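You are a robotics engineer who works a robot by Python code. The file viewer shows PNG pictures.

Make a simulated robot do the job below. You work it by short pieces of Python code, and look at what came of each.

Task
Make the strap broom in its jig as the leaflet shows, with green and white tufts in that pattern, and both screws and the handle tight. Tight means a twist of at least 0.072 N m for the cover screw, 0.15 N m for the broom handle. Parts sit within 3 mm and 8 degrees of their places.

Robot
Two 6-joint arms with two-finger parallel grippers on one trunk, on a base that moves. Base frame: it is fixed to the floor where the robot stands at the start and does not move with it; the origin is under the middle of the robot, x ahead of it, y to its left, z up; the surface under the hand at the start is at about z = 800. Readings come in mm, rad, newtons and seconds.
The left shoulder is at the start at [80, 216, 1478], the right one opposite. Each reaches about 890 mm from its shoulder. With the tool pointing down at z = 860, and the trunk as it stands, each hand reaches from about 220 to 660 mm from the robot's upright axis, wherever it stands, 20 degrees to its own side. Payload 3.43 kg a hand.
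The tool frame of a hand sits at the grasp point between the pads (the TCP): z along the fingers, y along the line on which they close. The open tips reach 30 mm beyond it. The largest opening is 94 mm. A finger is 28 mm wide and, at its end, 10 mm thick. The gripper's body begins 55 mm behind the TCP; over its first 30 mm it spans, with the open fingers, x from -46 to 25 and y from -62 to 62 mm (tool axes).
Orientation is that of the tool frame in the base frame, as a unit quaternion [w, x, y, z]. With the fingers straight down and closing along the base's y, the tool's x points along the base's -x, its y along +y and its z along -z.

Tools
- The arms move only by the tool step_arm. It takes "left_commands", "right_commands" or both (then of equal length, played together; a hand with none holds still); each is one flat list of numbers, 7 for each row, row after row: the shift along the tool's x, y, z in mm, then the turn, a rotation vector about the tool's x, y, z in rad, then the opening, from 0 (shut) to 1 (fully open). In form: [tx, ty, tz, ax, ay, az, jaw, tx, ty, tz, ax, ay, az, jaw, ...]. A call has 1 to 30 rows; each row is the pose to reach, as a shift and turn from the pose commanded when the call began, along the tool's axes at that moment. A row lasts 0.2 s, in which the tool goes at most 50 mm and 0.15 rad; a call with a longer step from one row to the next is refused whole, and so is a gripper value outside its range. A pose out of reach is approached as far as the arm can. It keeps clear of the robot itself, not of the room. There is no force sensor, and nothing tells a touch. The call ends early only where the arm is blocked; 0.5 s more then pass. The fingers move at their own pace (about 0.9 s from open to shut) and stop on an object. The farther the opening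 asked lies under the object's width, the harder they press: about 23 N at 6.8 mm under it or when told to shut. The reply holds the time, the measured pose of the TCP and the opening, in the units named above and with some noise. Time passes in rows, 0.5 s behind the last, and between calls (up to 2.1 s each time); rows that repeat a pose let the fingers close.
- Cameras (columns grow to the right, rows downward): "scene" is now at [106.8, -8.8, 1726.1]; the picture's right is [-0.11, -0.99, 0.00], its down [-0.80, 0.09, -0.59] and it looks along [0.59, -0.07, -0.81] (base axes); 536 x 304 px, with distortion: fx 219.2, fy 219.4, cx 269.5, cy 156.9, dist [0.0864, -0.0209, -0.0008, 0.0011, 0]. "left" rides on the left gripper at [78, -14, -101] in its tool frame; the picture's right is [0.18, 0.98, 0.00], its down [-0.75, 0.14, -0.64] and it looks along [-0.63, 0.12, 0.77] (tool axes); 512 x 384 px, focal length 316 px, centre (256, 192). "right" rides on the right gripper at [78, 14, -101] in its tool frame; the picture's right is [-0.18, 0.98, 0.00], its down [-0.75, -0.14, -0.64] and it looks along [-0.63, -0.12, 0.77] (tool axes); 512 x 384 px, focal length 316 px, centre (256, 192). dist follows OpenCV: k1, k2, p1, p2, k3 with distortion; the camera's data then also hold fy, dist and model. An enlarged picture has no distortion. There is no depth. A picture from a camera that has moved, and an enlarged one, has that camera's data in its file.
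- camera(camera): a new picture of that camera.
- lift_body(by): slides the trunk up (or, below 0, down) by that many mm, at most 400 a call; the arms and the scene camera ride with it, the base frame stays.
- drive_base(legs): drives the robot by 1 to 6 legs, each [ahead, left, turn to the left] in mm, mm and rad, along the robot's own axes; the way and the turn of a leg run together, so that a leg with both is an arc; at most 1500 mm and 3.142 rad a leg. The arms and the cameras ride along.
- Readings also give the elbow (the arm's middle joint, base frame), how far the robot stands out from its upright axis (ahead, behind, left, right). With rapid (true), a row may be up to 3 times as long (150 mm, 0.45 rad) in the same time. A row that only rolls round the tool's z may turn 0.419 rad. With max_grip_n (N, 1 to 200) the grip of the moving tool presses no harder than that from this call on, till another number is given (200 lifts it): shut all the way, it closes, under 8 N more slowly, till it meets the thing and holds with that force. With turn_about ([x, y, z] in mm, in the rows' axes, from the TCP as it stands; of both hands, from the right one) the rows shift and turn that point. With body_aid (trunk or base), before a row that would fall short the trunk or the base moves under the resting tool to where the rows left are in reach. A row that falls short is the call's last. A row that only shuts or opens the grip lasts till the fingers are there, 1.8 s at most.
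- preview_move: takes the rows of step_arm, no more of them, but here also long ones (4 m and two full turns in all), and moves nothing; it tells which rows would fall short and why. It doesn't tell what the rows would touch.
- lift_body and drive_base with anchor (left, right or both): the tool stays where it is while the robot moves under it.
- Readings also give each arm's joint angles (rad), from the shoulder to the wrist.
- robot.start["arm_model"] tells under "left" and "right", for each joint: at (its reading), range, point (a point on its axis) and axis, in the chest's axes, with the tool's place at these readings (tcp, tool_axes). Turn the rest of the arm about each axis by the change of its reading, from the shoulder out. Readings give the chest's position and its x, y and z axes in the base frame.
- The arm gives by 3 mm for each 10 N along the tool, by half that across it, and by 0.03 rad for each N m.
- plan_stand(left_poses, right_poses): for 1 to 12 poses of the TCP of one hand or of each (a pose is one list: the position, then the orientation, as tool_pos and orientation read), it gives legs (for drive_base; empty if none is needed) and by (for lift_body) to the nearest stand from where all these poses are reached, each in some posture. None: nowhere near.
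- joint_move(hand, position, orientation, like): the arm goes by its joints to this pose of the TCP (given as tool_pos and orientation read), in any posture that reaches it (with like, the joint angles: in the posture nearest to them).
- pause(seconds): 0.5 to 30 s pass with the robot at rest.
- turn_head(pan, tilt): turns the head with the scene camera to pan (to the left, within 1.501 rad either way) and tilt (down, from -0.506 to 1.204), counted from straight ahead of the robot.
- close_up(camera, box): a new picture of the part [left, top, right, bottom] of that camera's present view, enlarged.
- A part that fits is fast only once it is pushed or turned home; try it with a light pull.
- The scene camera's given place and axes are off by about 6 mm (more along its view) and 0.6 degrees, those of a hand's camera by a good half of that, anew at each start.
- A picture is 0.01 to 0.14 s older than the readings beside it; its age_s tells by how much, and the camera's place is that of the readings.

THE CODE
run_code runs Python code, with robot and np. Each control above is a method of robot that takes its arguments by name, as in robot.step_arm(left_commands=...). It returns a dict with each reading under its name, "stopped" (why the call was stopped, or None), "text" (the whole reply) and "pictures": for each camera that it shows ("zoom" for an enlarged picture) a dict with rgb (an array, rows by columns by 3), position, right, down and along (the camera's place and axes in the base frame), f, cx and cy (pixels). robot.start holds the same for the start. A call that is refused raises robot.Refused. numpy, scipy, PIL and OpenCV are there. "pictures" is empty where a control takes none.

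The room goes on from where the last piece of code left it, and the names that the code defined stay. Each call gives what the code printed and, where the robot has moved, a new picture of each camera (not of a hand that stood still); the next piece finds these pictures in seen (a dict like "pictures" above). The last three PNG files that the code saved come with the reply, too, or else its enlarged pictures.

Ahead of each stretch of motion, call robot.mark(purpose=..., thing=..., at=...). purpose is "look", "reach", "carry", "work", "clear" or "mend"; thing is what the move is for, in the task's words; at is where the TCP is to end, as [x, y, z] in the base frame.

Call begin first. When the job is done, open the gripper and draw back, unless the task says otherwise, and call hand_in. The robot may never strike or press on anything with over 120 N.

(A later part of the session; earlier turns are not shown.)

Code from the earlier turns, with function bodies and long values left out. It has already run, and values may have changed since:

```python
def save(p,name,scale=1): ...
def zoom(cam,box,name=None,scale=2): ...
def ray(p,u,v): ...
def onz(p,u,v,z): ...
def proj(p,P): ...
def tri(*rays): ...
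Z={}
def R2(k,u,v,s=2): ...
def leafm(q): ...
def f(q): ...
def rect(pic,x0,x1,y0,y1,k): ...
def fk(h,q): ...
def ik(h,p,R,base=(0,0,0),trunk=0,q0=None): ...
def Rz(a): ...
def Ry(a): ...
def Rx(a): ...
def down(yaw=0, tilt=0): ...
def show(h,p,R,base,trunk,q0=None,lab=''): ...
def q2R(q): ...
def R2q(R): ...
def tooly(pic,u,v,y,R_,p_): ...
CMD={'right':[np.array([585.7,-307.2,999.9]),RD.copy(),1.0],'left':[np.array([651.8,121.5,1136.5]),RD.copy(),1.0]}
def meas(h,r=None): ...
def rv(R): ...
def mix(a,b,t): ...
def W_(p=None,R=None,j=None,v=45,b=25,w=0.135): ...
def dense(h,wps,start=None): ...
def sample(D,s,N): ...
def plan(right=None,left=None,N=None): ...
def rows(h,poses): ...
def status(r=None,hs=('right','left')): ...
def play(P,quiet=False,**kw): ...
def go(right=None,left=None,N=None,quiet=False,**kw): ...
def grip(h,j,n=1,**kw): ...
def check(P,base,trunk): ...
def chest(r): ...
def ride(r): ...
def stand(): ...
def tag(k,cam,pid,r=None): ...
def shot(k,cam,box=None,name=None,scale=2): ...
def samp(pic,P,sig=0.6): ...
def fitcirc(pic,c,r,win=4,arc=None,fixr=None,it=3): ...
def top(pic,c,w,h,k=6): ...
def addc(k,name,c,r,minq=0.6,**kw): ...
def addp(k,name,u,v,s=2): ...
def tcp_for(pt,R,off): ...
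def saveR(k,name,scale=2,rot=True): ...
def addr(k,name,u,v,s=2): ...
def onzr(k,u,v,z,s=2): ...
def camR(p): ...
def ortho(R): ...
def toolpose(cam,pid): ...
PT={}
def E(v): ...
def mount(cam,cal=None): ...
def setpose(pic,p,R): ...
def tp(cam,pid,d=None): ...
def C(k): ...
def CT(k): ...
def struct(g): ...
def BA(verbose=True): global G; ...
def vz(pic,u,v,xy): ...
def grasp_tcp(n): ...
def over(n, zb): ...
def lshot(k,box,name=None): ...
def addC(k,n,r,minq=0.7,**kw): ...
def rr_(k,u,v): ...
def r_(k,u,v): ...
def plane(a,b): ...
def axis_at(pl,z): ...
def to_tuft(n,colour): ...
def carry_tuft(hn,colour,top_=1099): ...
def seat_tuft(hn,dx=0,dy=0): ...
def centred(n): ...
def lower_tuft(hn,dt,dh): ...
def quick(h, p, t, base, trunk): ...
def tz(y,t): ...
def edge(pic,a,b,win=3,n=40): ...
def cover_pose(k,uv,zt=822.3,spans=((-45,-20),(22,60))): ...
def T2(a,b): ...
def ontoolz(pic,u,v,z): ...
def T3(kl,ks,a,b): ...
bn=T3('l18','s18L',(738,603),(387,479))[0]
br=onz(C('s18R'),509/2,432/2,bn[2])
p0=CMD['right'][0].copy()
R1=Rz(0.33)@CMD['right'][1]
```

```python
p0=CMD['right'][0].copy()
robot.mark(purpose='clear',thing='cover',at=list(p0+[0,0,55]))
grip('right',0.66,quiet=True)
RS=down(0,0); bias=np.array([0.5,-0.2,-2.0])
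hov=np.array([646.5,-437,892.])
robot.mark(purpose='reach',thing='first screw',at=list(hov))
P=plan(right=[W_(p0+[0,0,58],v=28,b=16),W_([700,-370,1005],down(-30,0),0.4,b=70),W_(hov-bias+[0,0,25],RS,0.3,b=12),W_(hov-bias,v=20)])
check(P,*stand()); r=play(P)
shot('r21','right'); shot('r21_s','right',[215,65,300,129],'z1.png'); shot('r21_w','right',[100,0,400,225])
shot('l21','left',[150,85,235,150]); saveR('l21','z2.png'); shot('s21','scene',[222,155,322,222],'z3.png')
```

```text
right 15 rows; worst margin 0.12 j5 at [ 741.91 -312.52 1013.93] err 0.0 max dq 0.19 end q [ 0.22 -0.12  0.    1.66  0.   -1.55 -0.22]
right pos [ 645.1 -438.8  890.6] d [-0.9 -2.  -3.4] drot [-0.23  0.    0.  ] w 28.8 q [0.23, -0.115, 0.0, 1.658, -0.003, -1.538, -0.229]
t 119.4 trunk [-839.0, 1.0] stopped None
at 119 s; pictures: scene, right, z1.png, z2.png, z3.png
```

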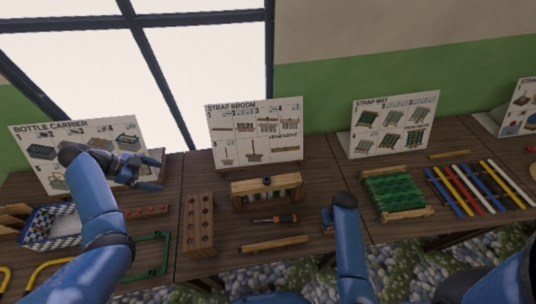

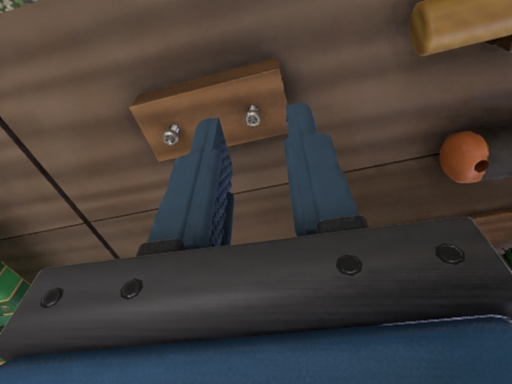

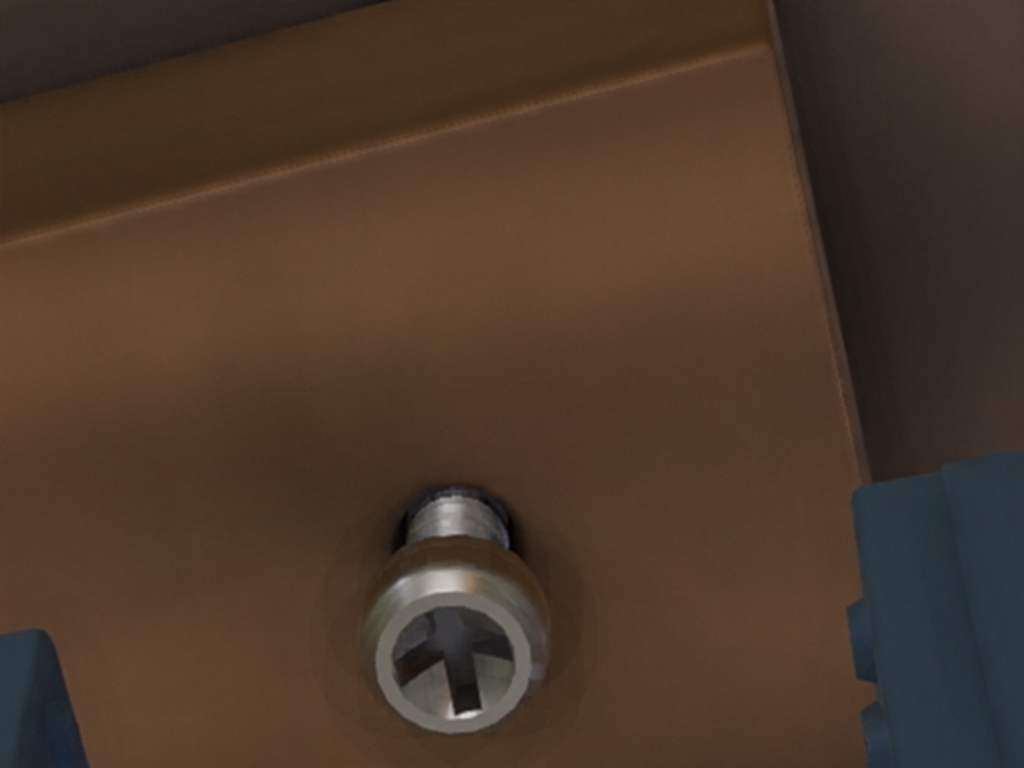

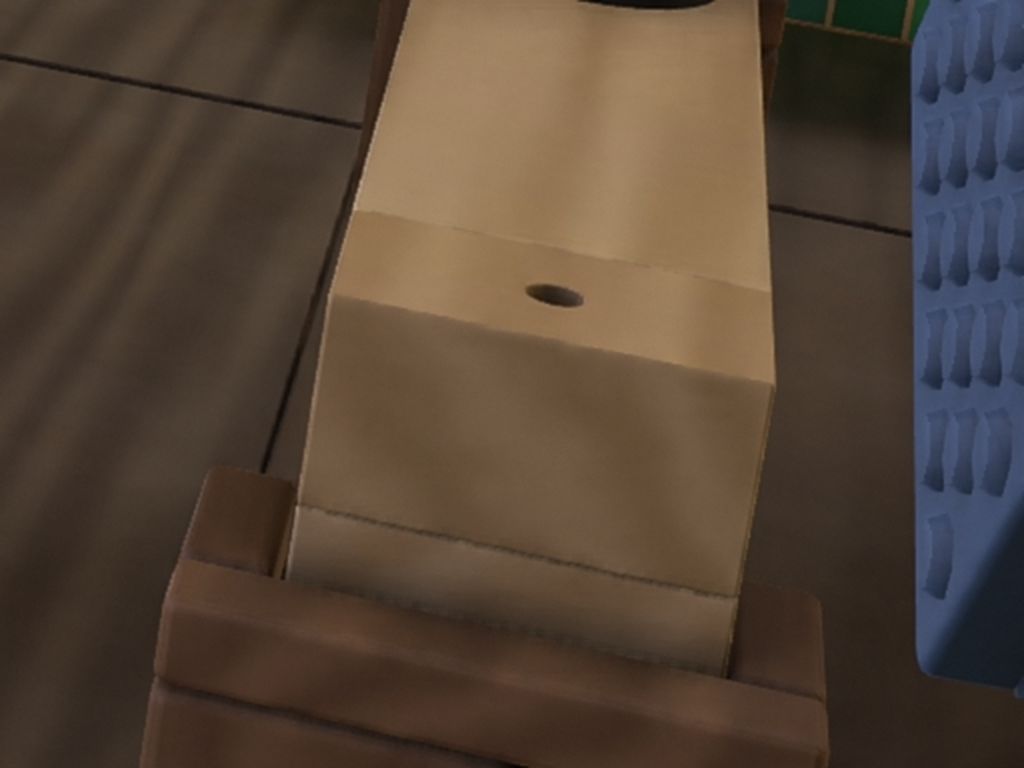

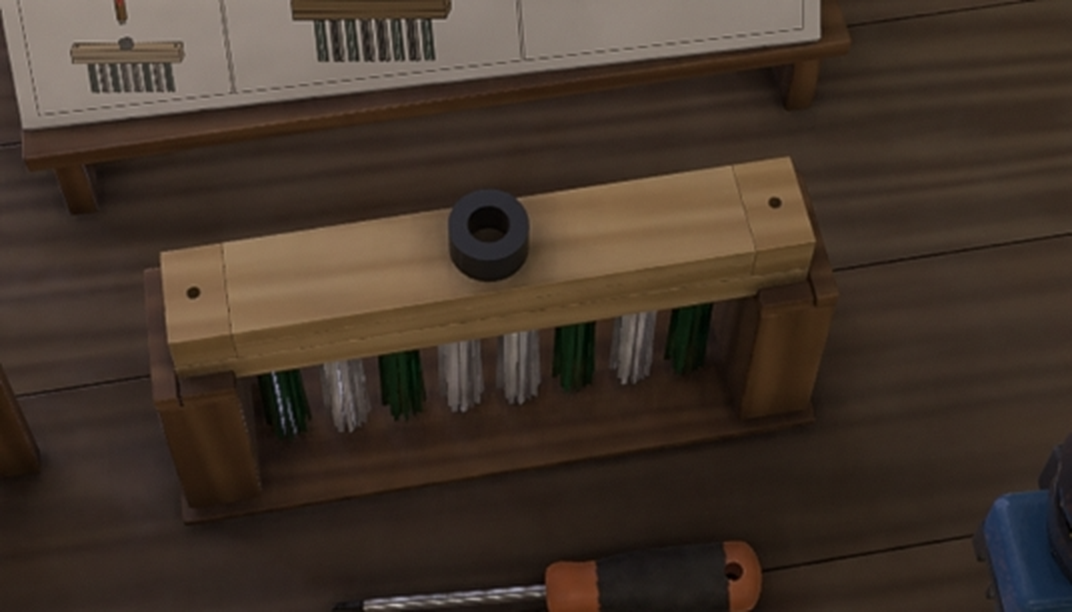

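```python
shot('r21_s2','right',[130,100,215,164],'z1.png'); save(Z['r21_w'],'z2.png',2)
shot('r21_sd','right',[390,0,512,200],'z3.png')
addp('r21_s','scr1',453,662); addp('r21_s','blk4',770,44)
addp('rf1','blk4',470,19);  addp('s2_right','blk4',550,527)
PT['scr1']=np.array([646,-437,840.]); PT['blk4']=np.array([635,-420,817.])
o=addC('r21_s2','scr2',4.0,win=1.5,minq=0.5)
s=BA(False)
for n in ('scr1','scr2','blk4','blk2','blk3'): print(n,PT[n])
o=fitcirc(C('r21_s'),PT['scr1'],3.9,win=0.6); print(o)
print('hole',vz(C('r21_s'),458/2,535/2,PT['scr1']))
print('head dia',np.linalg.norm(onz(C('r21_s'),360/2,625/2,837)-onz(C('r21_s'),551/2,625/2,837)),'shaft',np.linalg.norm(onz(C('r21_s'),406/2,540/2,820)-onz(C('r21_s'),510/2,540/2,820)))
pt,Rt=tp('right',Z['r21']['pid']); print(pt-CMD['right'][0])
```

```text
r21_s2 scr2 off [-0.65  0.69] r 3.88 q 0.53 
scr1 [ 652.59 -442.23  829.2 ]
scr2 [ 649.36 -483.9   841.94]
blk4 [ 631.17 -423.76  817.99]
blk2 [ 677.76 -512.52  816.12]
blk3 [ 637.88 -514.09  816.97]
(array([ 653.16, -442.39,  829.2 ]), np.float64(3.2293957212934474), np.float64(0.7777777777777778))
hole (array([ 652.6 , -442.18,  816.  ]), np.float64(0.04781705627428055))
head dia 8.426852573083584 shaft 5.017809880055364
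[ 0.12 -1.53 -2.53]
at 119 s; pictures: z1.png, z2.png, z3.png
```

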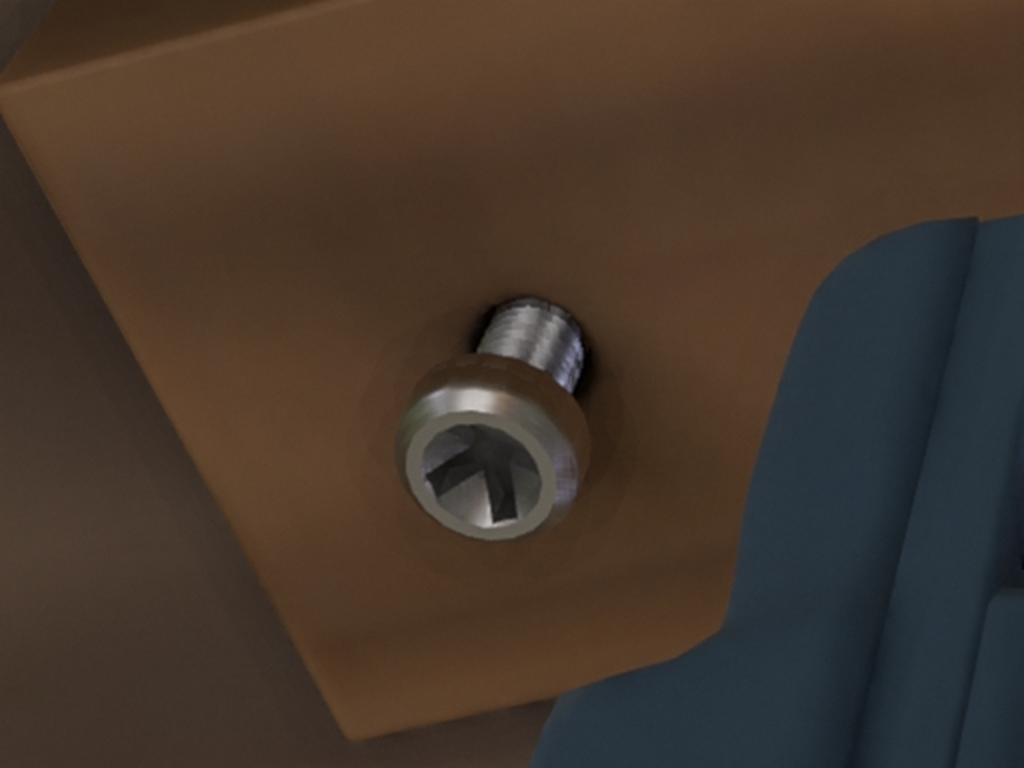

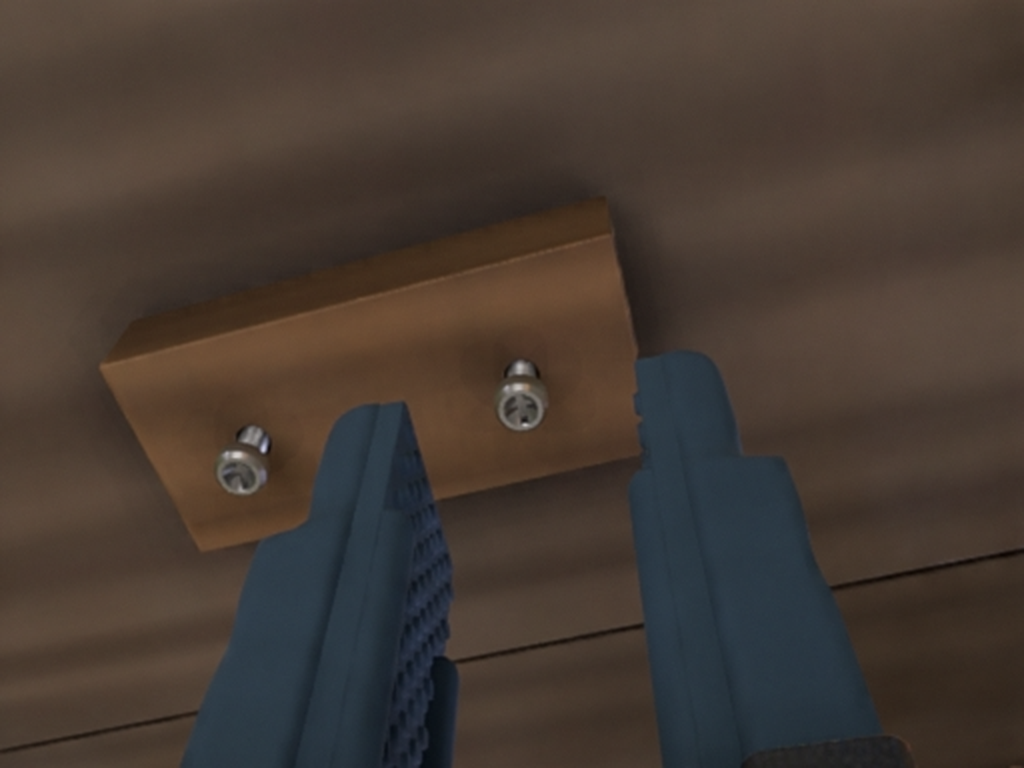

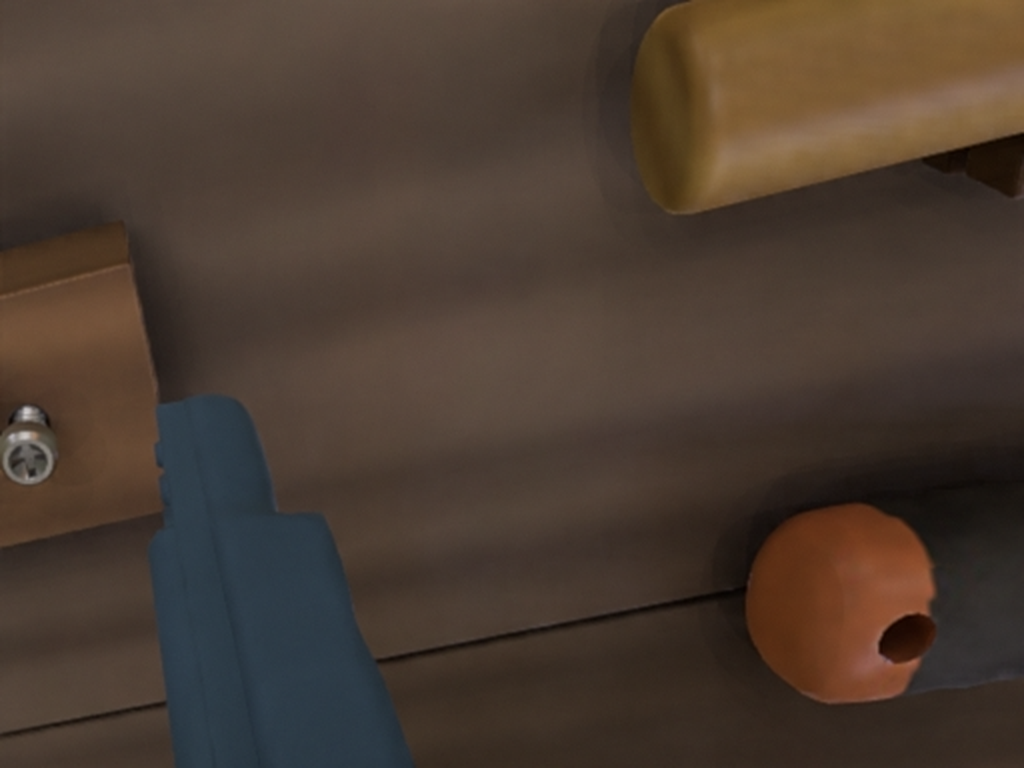

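```python
addp('r21_s2','scr2',481,475); addp('r21_s2','blk2',350,740); addp('r21_w','blk3',100,367)
addp('rf1','scr2',166,226)
PT['scr2']=np.array([656,-492,830.]); s=BA(False)
for n in ('scr1','scr2','blk4','blk2','blk3'): print(n,PT[n])
print('hole2',vz(C('r21_s2'),532/2,352/2,PT['scr2']))
pt,Rt=tp('right',Z['r21']['pid']); bias=pt-CMD['right'][0]; print(bias)
zt=(PT['scr1'][2]+PT['scr2'][2])/2
s1=onz(C('r21_s'),453/2,662/2,zt); s2_=onz(C('r21_s2'),481/2,475/2,zt); print(s1,s2_)
g=s1+[0,0,23.3]
robot.mark(purpose='reach',thing='first screw',at=list(g))
r=go(right=[W_(g-bias+[0,0,20],v=14,b=6),W_(g-bias,v=9)])
shot('r22_s','right',[205,100,305,175],'z1.png')
```

```text
scr1 [ 652.59 -442.29  829.28]
scr2 [ 654.14 -490.68  833.17]
blk4 [ 631.31 -423.82  817.65]
blk2 [ 675.55 -509.42  819.88]
blk3 [ 637.14 -512.72  818.51]
hole2 (array([ 654.08, -490.75,  821.26]), np.float64(0.09748035339245263))
[ 0.11 -1.59 -2.42]
[ 651.71 -442.1   831.23] [ 655.12 -491.58  831.23]
right pos [ 651.9 -442.4  855.6] d [ 0.29 -1.88 -1.35] drot [-0.23  0.11 -0.11] w 28.8 q [0.237, -0.075, 0.0, 1.501, -0.003, -1.424, -0.234]
t 120.7 trunk [-839.0, 1.0] stopped None
at 121 s; pictures: scene, right, z1.png
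```

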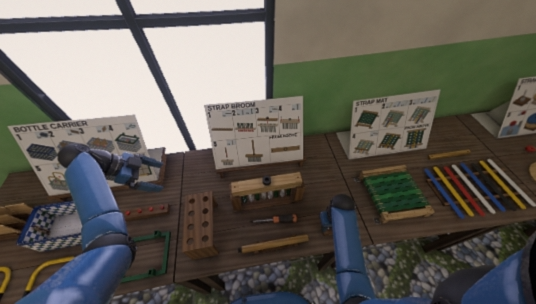

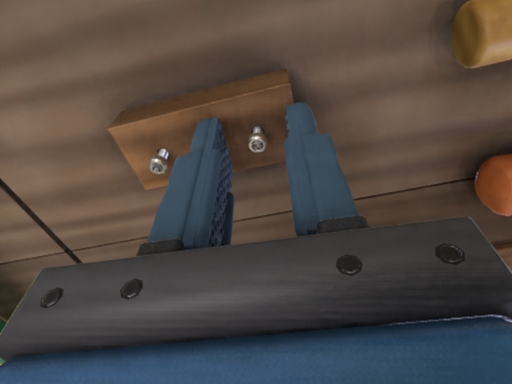

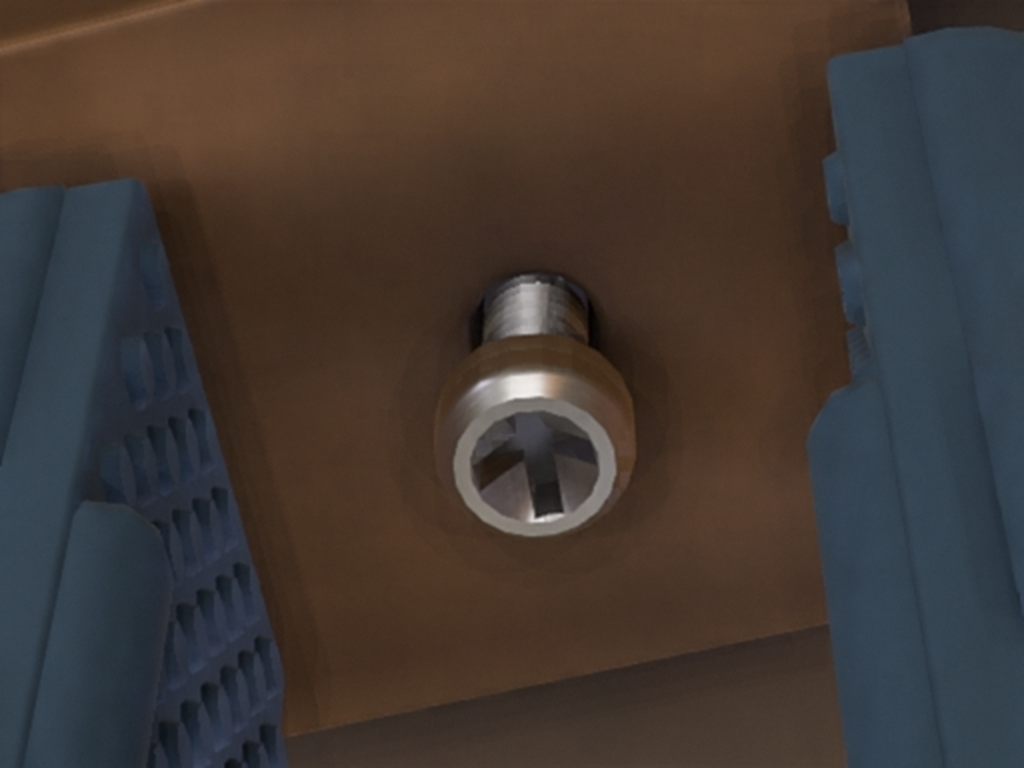

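```python
shot('r22_w','right',[90,50,310,215],'z1.png'); shot('r22_s2','right',[120,130,205,194],'z2.png')
pic=C('r22_s'); pt,Rt=tp('right',Z['r22_s']['pid'])
print(tri(r_('r21_s',453,662),r_('r22_s',535,467)))
for z_ in (828,830,832):
    a=fitcirc(C('r21_s'),onz(C('r21_s'),453/2,662/2,z_),2.7,win=0.35); b=fitcirc(pic,onz(pic,535/2,467/2,z_),2.7,win=0.35)
    hd=np.linalg.norm(onz(pic,435/2,430/2,z_-2)-onz(pic,636/2,430/2,z_-2)); sh=np.linalg.norm(onz(pic,483/2,325/2,z_-11)-onz(pic,588/2,325/2,z_-11))
    print(z_,a,b,'head',hd,'shaft',sh,'tool',Rt.T@(b[0]-pt))
```

```text
(array([ 650.97, -441.99,  832.7 ]), array([0.05, 0.05]))
828 (array([ 653.8, -442.6,  828. ]), np.float64(3.2555723633437763), np.float64(0.7666666666666667)) (array([ 654.08, -442.91,  828.  ]), np.float64(3.3294806900175256), np.float64(0.6666666666666666)) head 9.195870161679506 shaft 5.019966414404499 tool [-2.45 -0.54 27.33]
830 (array([ 652.79, -442.38,  830.  ]), np.float64(3.211604251938652), np.float64(0.7666666666666667)) (array([ 652.87, -442.67,  830.  ]), np.float64(3.276648970463795), np.float64(0.6777777777777778)) head 9.052733728825684 shaft 4.946943930058273 tool [-1.24 -0.31 25.33]
832 (array([ 651.78, -442.15,  832.  ]), np.float64(3.173071407669098), np.float64(0.7666666666666667)) (array([ 651.67, -442.43,  832.  ]), np.float64(3.223488441553583), np.float64(0.7111111111111111)) head 8.909597295971752 shaft 4.873921445712103 tool [-0.03 -0.08 23.34]
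at 121 s; pictures: z1.png, z2.png
```

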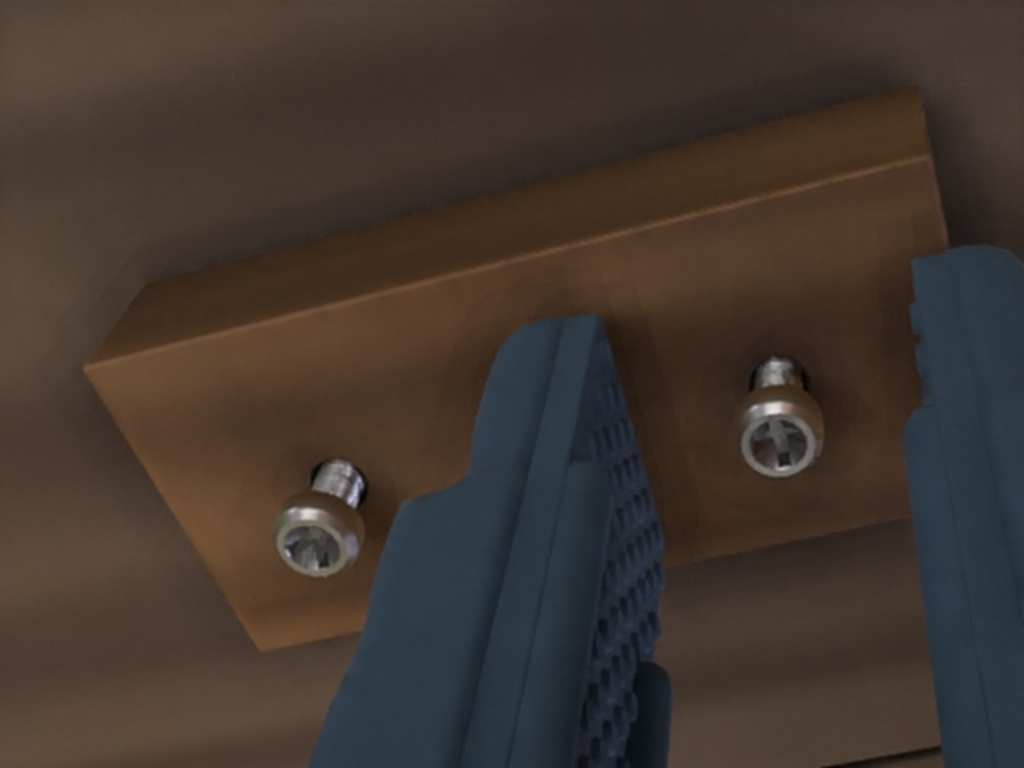

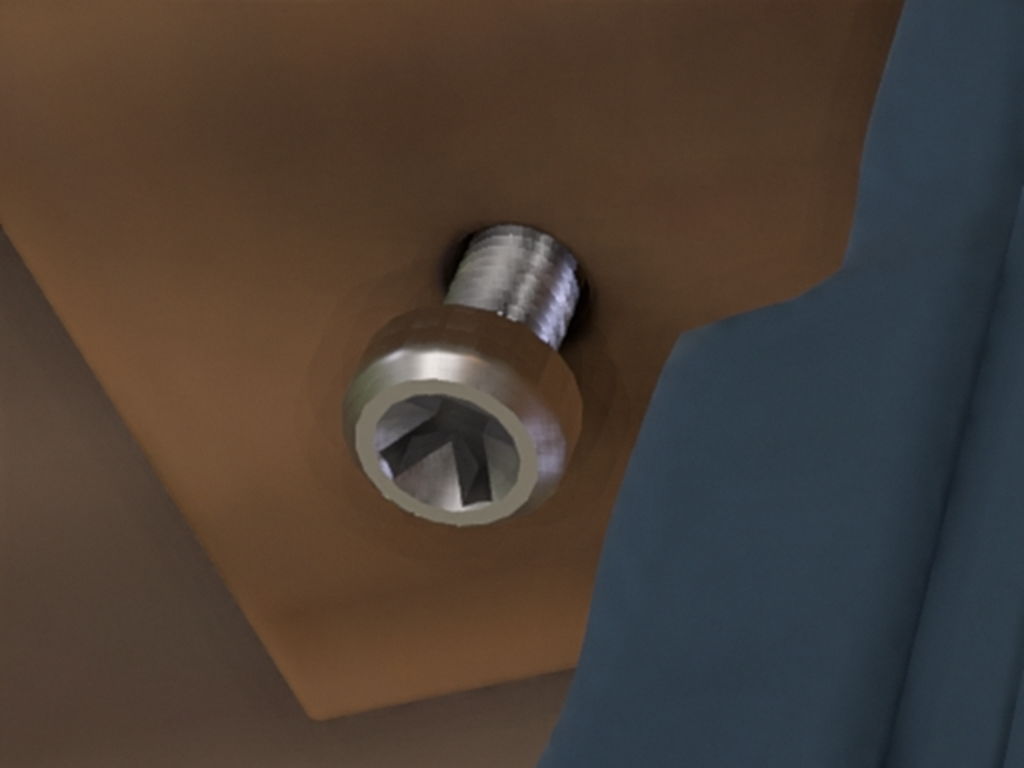

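```python
pw=C('r22_w'); zs=[]
for b,t in (((146,283),(84,369)),((917,87),(931,154))):
    B=onz(pw,b[0]/2,b[1]/2,799.6); T_,e=vz(pw,t[0]/2,t[1]/2,B); print(B,T_,e); zs.append(T_[2])
zb=np.mean(zs); hole=onz(pic,534/2,322/2,zb); T_,e=vz(pic,535/2,467/2,hole); print(zb,hole,T_,e,'tool',Rt.T@(T_-pt))
```

```text
[ 636.87 -512.46  799.6 ] [ 637.03 -512.35  819.31] 0.1941045834350533
[ 631.23 -423.86  799.6 ] [ 631.23 -423.83  818.06] 0.03386490408558258
818.6851965499245 [ 651.6  -442.25  818.69] [ 651.62 -442.16  831.64] 0.08599666332591939 tool [ 0.01  0.19 23.7 ]
at 121 s; pictures: none, as the robot has not moved
```

```python
p0=CMD['right'][0].copy(); R0=CMD['right'][1]; p1=p0+[0,0.15,-1.3]
robot.mark(purpose='reach',thing='first screw',at=list(p1+bias))
play({'right':[(p1,R0,0.3)]},quiet=True); r=grip('right',0.0)
shot('r23_s','right',[205,80,305,165],'z3.png')
cL=np.array([811.5,-72.8,958.2]); cR=np.array([831.0,-336.5,958.2])
if 6<r['right_width']<10.5:
    bias=np.array([0.5,-0.8,-2.2])
    robot.mark(purpose='carry',thing='first screw',at=list(cL+[0,0,34]))
    P=plan(right=[W_(p1+[0,0,8],v=8,b=3),W_(p1+[0,0,45],v=20,b=18),W_([735,-270,1022],v=45,b=70),W_(cL+[0,0,72]-bias,b=6),W_(cL+[0,0,61]-bias,v=12)])
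    check(P,*stand()); r=play(P)
    shot('r24','right'); shot('r24_s','right',[205,80,305,165],'z1.png'); shot('l24','left',[150,105,235,170]); saveR('l24','z2.png')
```

```text
right pos [ 652.7 -442.6  854.2] d [ 1.09 -2.23 -1.45] drot [-0.34  0.11 -0.11] w 8.0 q [0.234, -0.073, 0.0, 1.494, -0.005, -1.421, -0.23]
t 122.0 trunk [-839.0, 1.0] stopped None
right 14 rows; worst margin 0.12 j5 at [ 750.66 -228.67 1022.91] err 0.0 max dq 0.16 end q [-0.56  0.6   0.    1.07  0.   -1.67  0.56]
right pos [ 811.7  -73.5 1018.4] d [ 0.7 -1.5 -3. ] drot [-0.34  0.11 -0.11] w 8.0 q [-0.56, 0.602, 0.0, 1.066, -0.003, -1.67, 0.562]
t 125.9 trunk [-839.0, 1.0] stopped None
at 126 s; pictures: scene, right, z3.png, z1.png, z2.png
```

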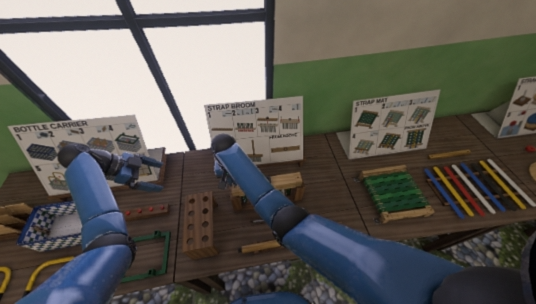

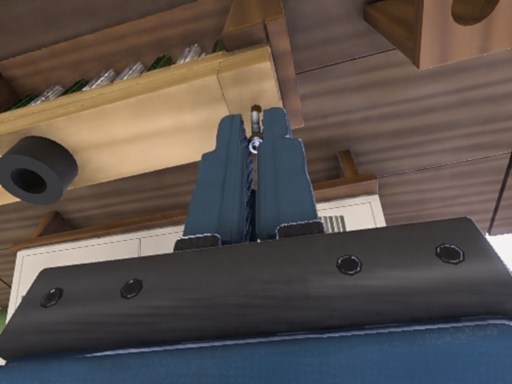

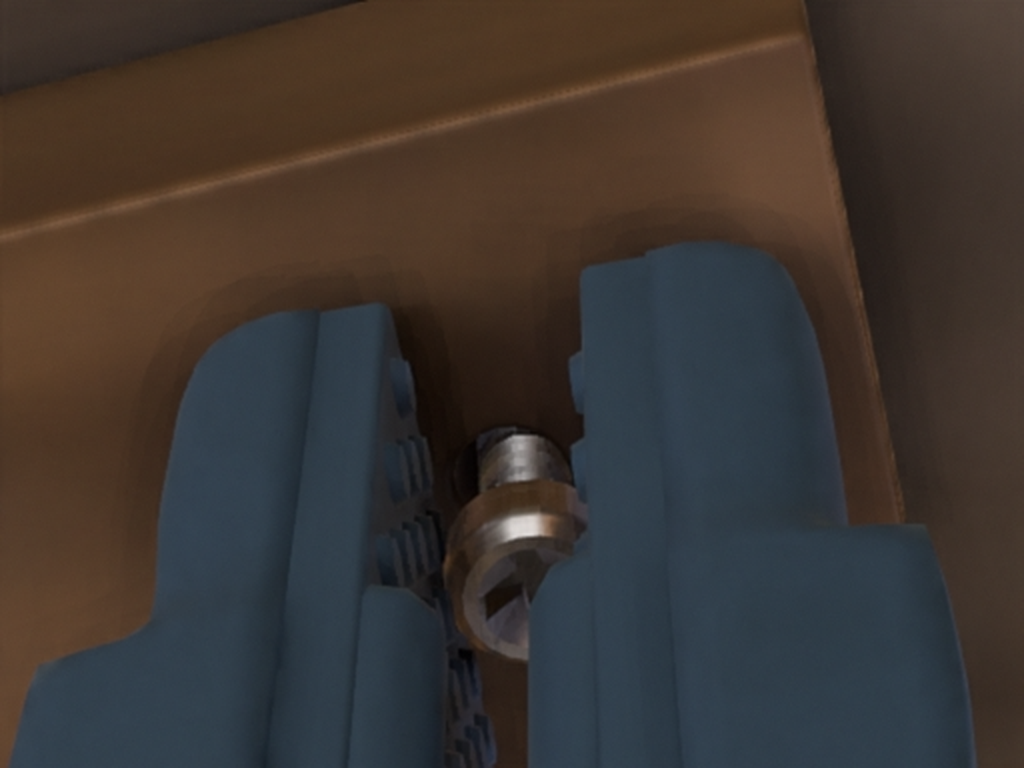

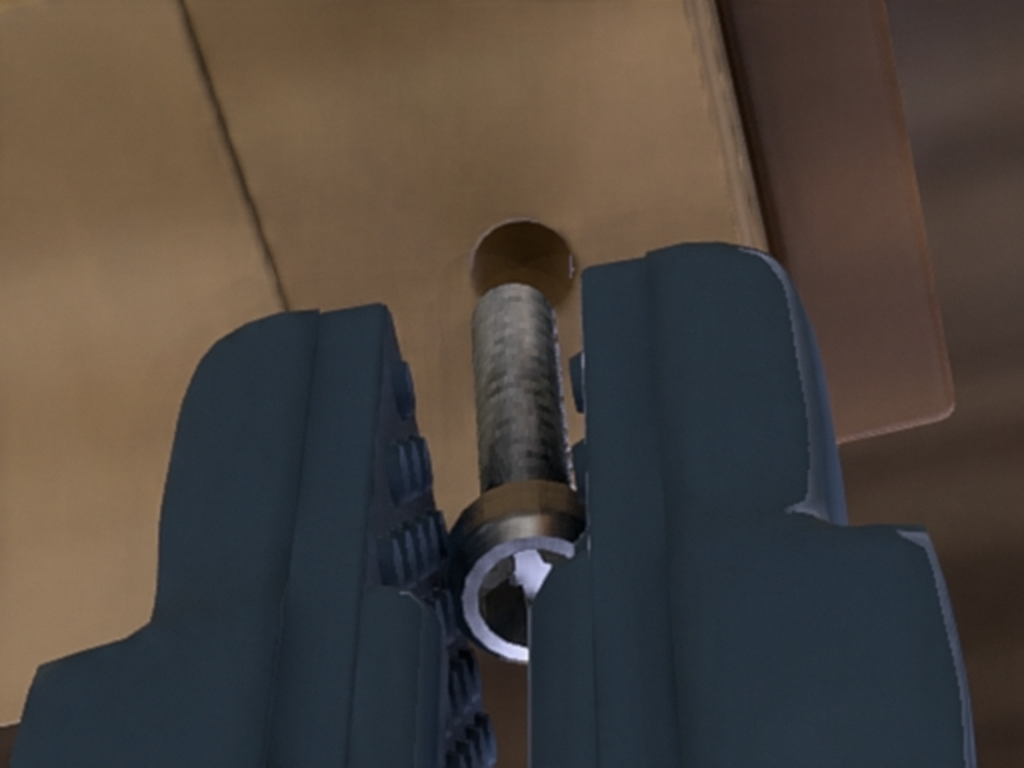

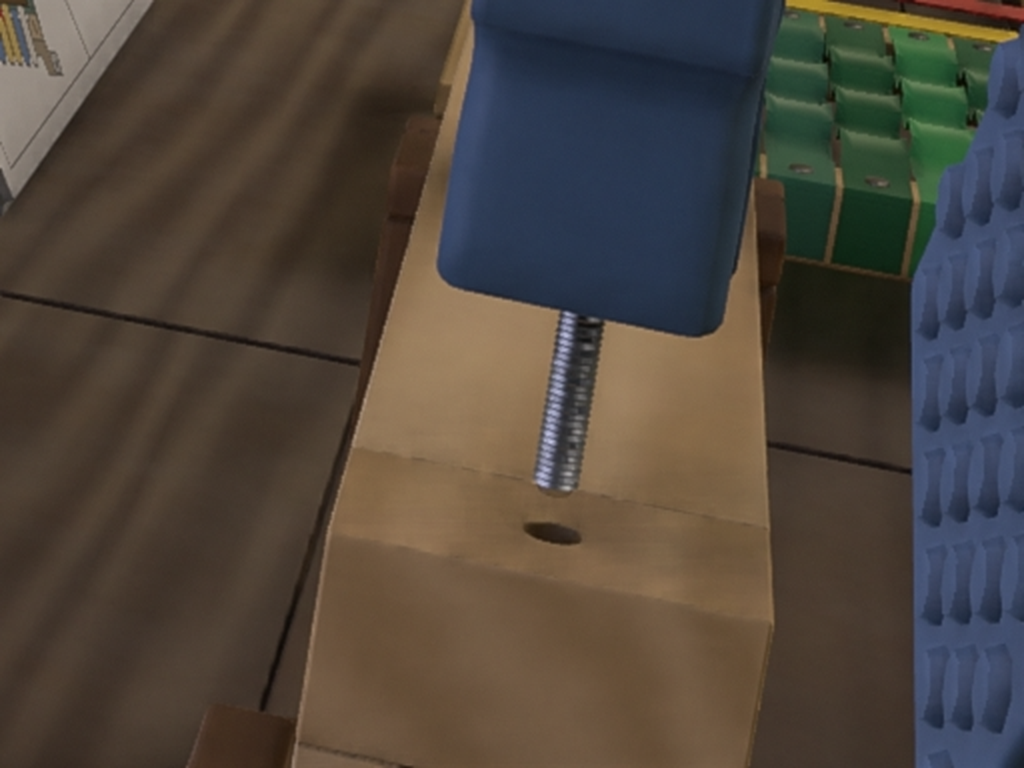

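```python
def screw_off(kr,kl,rtip,rtop,rhole,ltip,ltop,lhole):
    H,e=tri(r_(kr,*rhole),rr_(kl,*lhole)); pl=[plane(r_(kr,*rtip),r_(kr,*rtop)),plane(rr_(kl,*ltip),rr_(kl,*ltop))]
    sh=np.array([n@H-(n@ry[0]+0) for (n,d),ry in zip(pl,(r_(kr,*rhole),rr_(kl,*lhole)))])
    # offsets measured in each picture against the hole as that picture sees it
    A=[];b=[]
    for (n,d),(o,dd) in zip(pl,(r_(kr,*rhole),rr_(kl,*lhole))):
        Hh=o+dd*((H-o)@dd); A.append(n[:2]); b.append(d-n@Hh)
    off=np.linalg.solve(np.array(A),np.array(b))
    a0=axis_at(pl,H[2])[0]; a1=axis_at(pl,H[2]+25)[0]
    zt=vz(C(kl),512-ltip[0]/2,384-ltip[1]/2,a0)[0][2]; zh=vz(C(kl),512-lhole[0]/2,384-lhole[1]/2,H)[0][2]
    print('hole',H,e,'offset',off,'lean over 25 mm',a1-a0,'tip above',zt-zh); return off,zt-zh
off,hgt=screw_off('r24_s','l24',(514,320),(526,480),(522,266),(556,487),(582,320),(553,533))
p0=CMD['right'][0].copy(); a=p0-np.r_[off,0]
r=go(right=[W_(a-[0,0,2],v=2.2,b=0.5),W_(a-[0,0,hgt+3.5],v=3.5)])
shot('r25_s','right',[205,80,305,165],'z1.png'); shot('l25','left',[150,105,235,170]); saveR('l25','z2.png')
```

```text
hole [810.82 -73.68 958.88] [0.06 0.06] offset [ 0.48 -0.78] lean over 25 mm [0.24 1.06] tip above 4.8307191843179
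right pos [ 811.5  -70.4 1010.5] d [ 0.98  0.82 -2.57] drot [-0.34  0.11 -0.11] w 8.0 q [-0.562, 0.604, 0.0, 1.037, -0.003, -1.644, 0.565]
t 126.8 trunk [-839.0, 1.0] stopped None
at 127 s; pictures: scene, right, z1.png, z2.png
```

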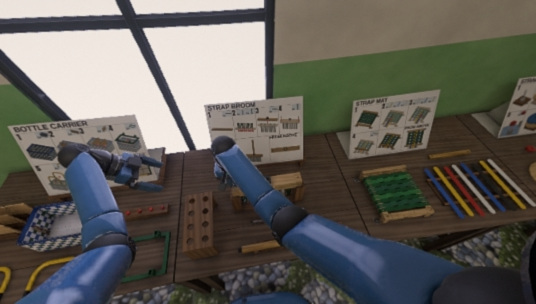

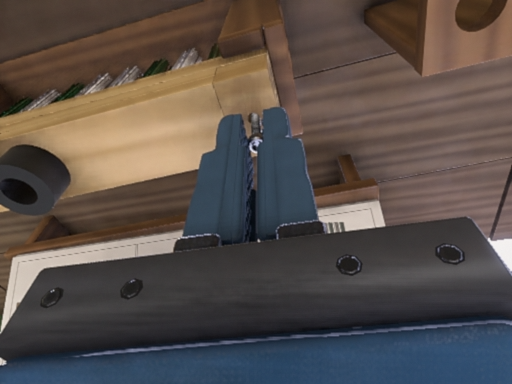

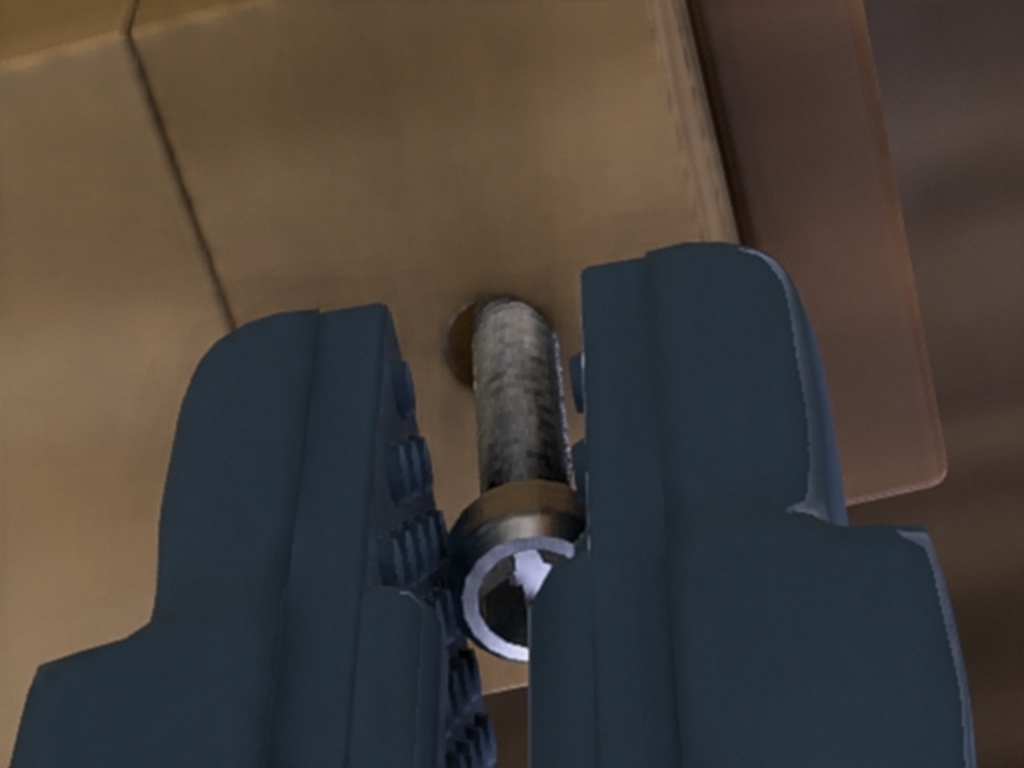

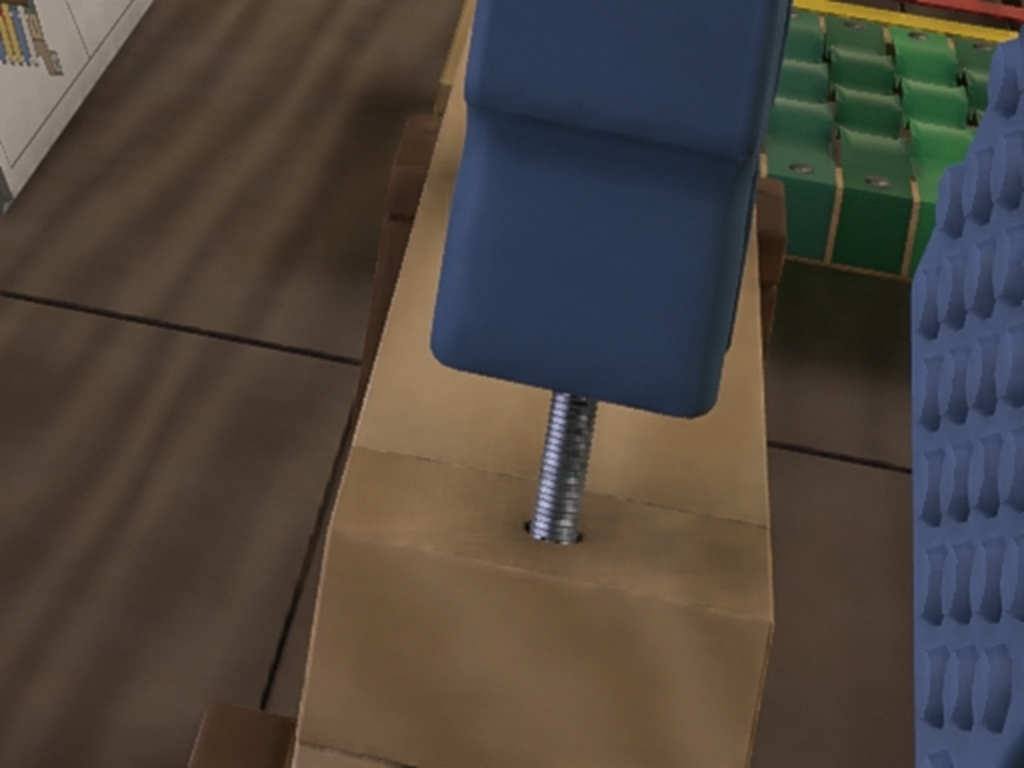

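```python
p0=CMD['right'][0].copy()
r=go(right=[W_(p0+[0,-1.0,-3],v=3,b=1),W_(p0+[0,-1.5,-19],v=6)])
shot('r26_s','right',[205,80,305,165],'z3.png'); shot('l26','left',[150,105,235,170])
robot.mark(purpose='clear',thing='first screw',at=list(CMD['right'][0]+bias))
grip('right',0.3)
shot('r27_s','right',[205,80,305,165],'z1.png'); shot('l27','left',[150,105,235,170]); saveR('l27','z2.png')
```

```text
right pos [810.9 -73.  992.1] d [ 0.38 -0.28 -1.97] drot [-0.34  0.   -0.11] w 8.0 q [-0.56, 0.602, 0.0, 0.979, -0.003, -1.585, 0.564]
t 128.3 trunk [-839.0, 1.0] stopped None
right pos [811.  -73.  991.7] d [ 0.48 -0.28 -2.37] drot [-0.34  0.   -0.11] w 28.3 q [-0.56, 0.604, 0.0, 0.976, -0.003, -1.583, 0.564]
t 129.0 trunk [-839.0, 1.0] stopped None
at 129 s; pictures: scene, right, z3.png, z1.png, z2.png
```

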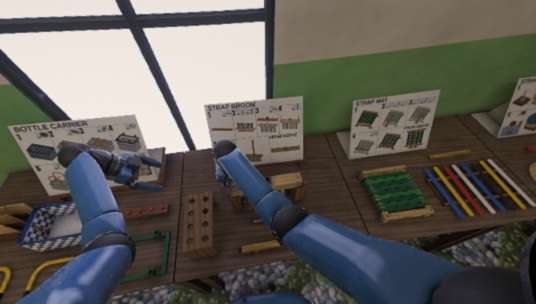

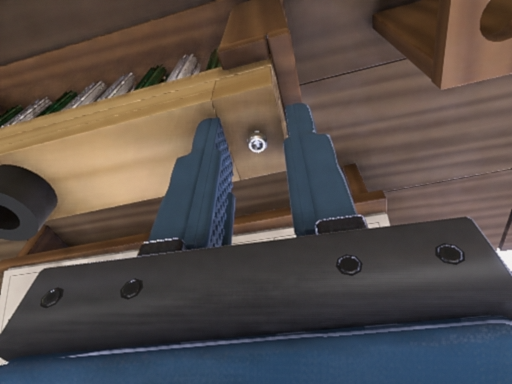

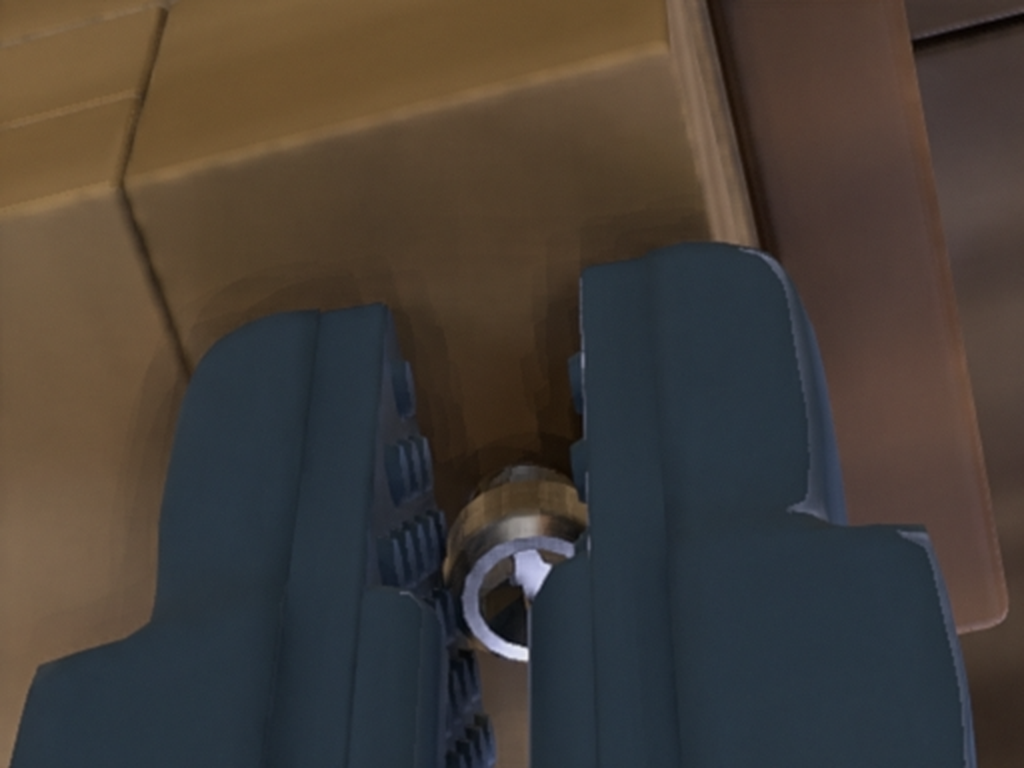

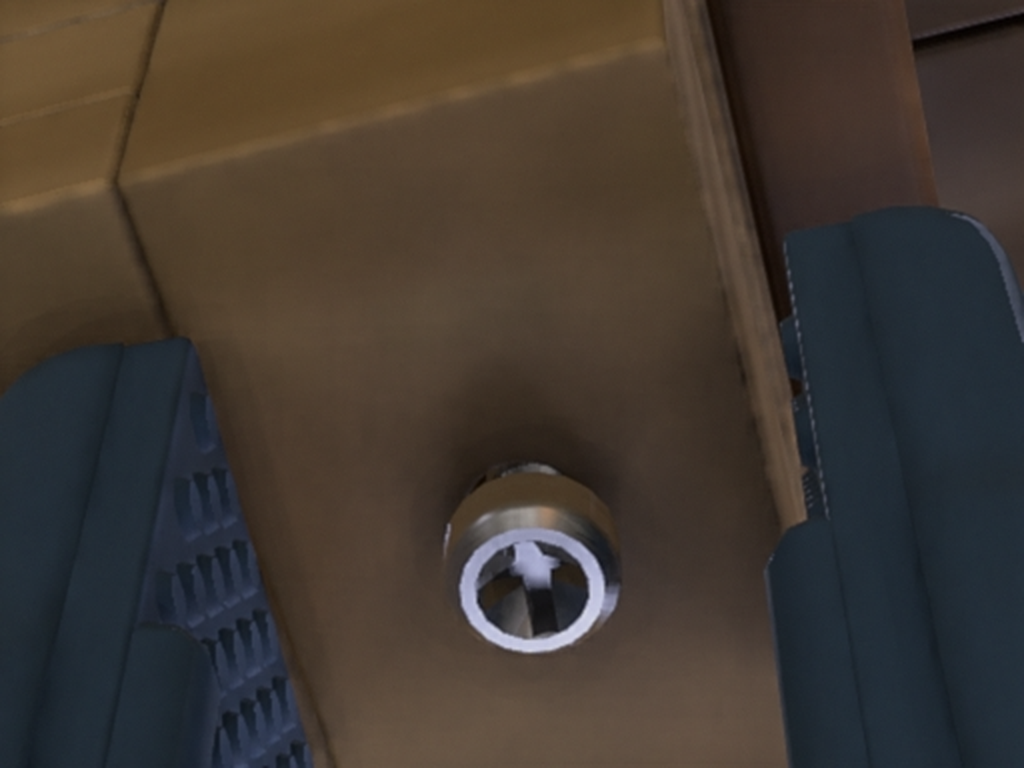

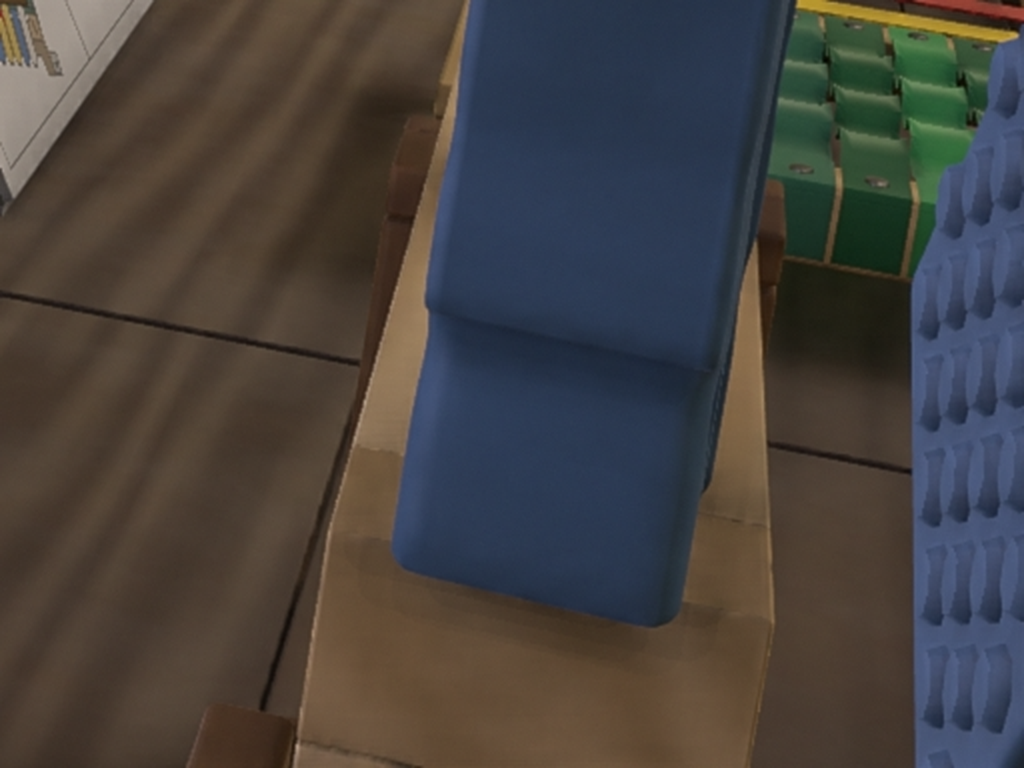

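```python
d21=onz(C('r22_s2'),446/2,452/2,831.6)-onz(C('r22_s'),535/2,467/2,831.6); print(d21)
g2=p1+d21; p0=CMD['right'][0].copy()
robot.mark(purpose='reach',thing='second screw',at=list(g2+bias))
P=plan(right=[W_(p0+[0,0,28],v=22,b=12),W_([735,-270,1015],v=45,b=70),W_(g2+[0,0,45],b=18),W_(g2+[0,0,11],v=18)])
check(P,*stand()); r=play(P)
shot('r28_s','right',[205,80,305,165],'z1.png'); shot('l28','left',[150,105,235,170]); saveR('l28','z2.png')
```

```text
[  3.29 -49.34   0.  ]
right 15 rows; worst margin 0.14 j5 at [ 744.54 -245.37 1012.98] err 0.0 max dq 0.17 end q [ 0.37 -0.03  0.    1.49  0.   -1.46 -0.37]
right pos [ 654.2 -491.4  865. ] d [-0.7  -1.69 -1.65] drot [-0.34  0.11 -0.11] w 28.3 q [0.375, -0.035, 0.0, 1.487, -0.005, -1.452, -0.372]
t 132.5 trunk [-839.0, 1.0] stopped None
at 132 s; pictures: scene, right, z1.png, z2.png
```

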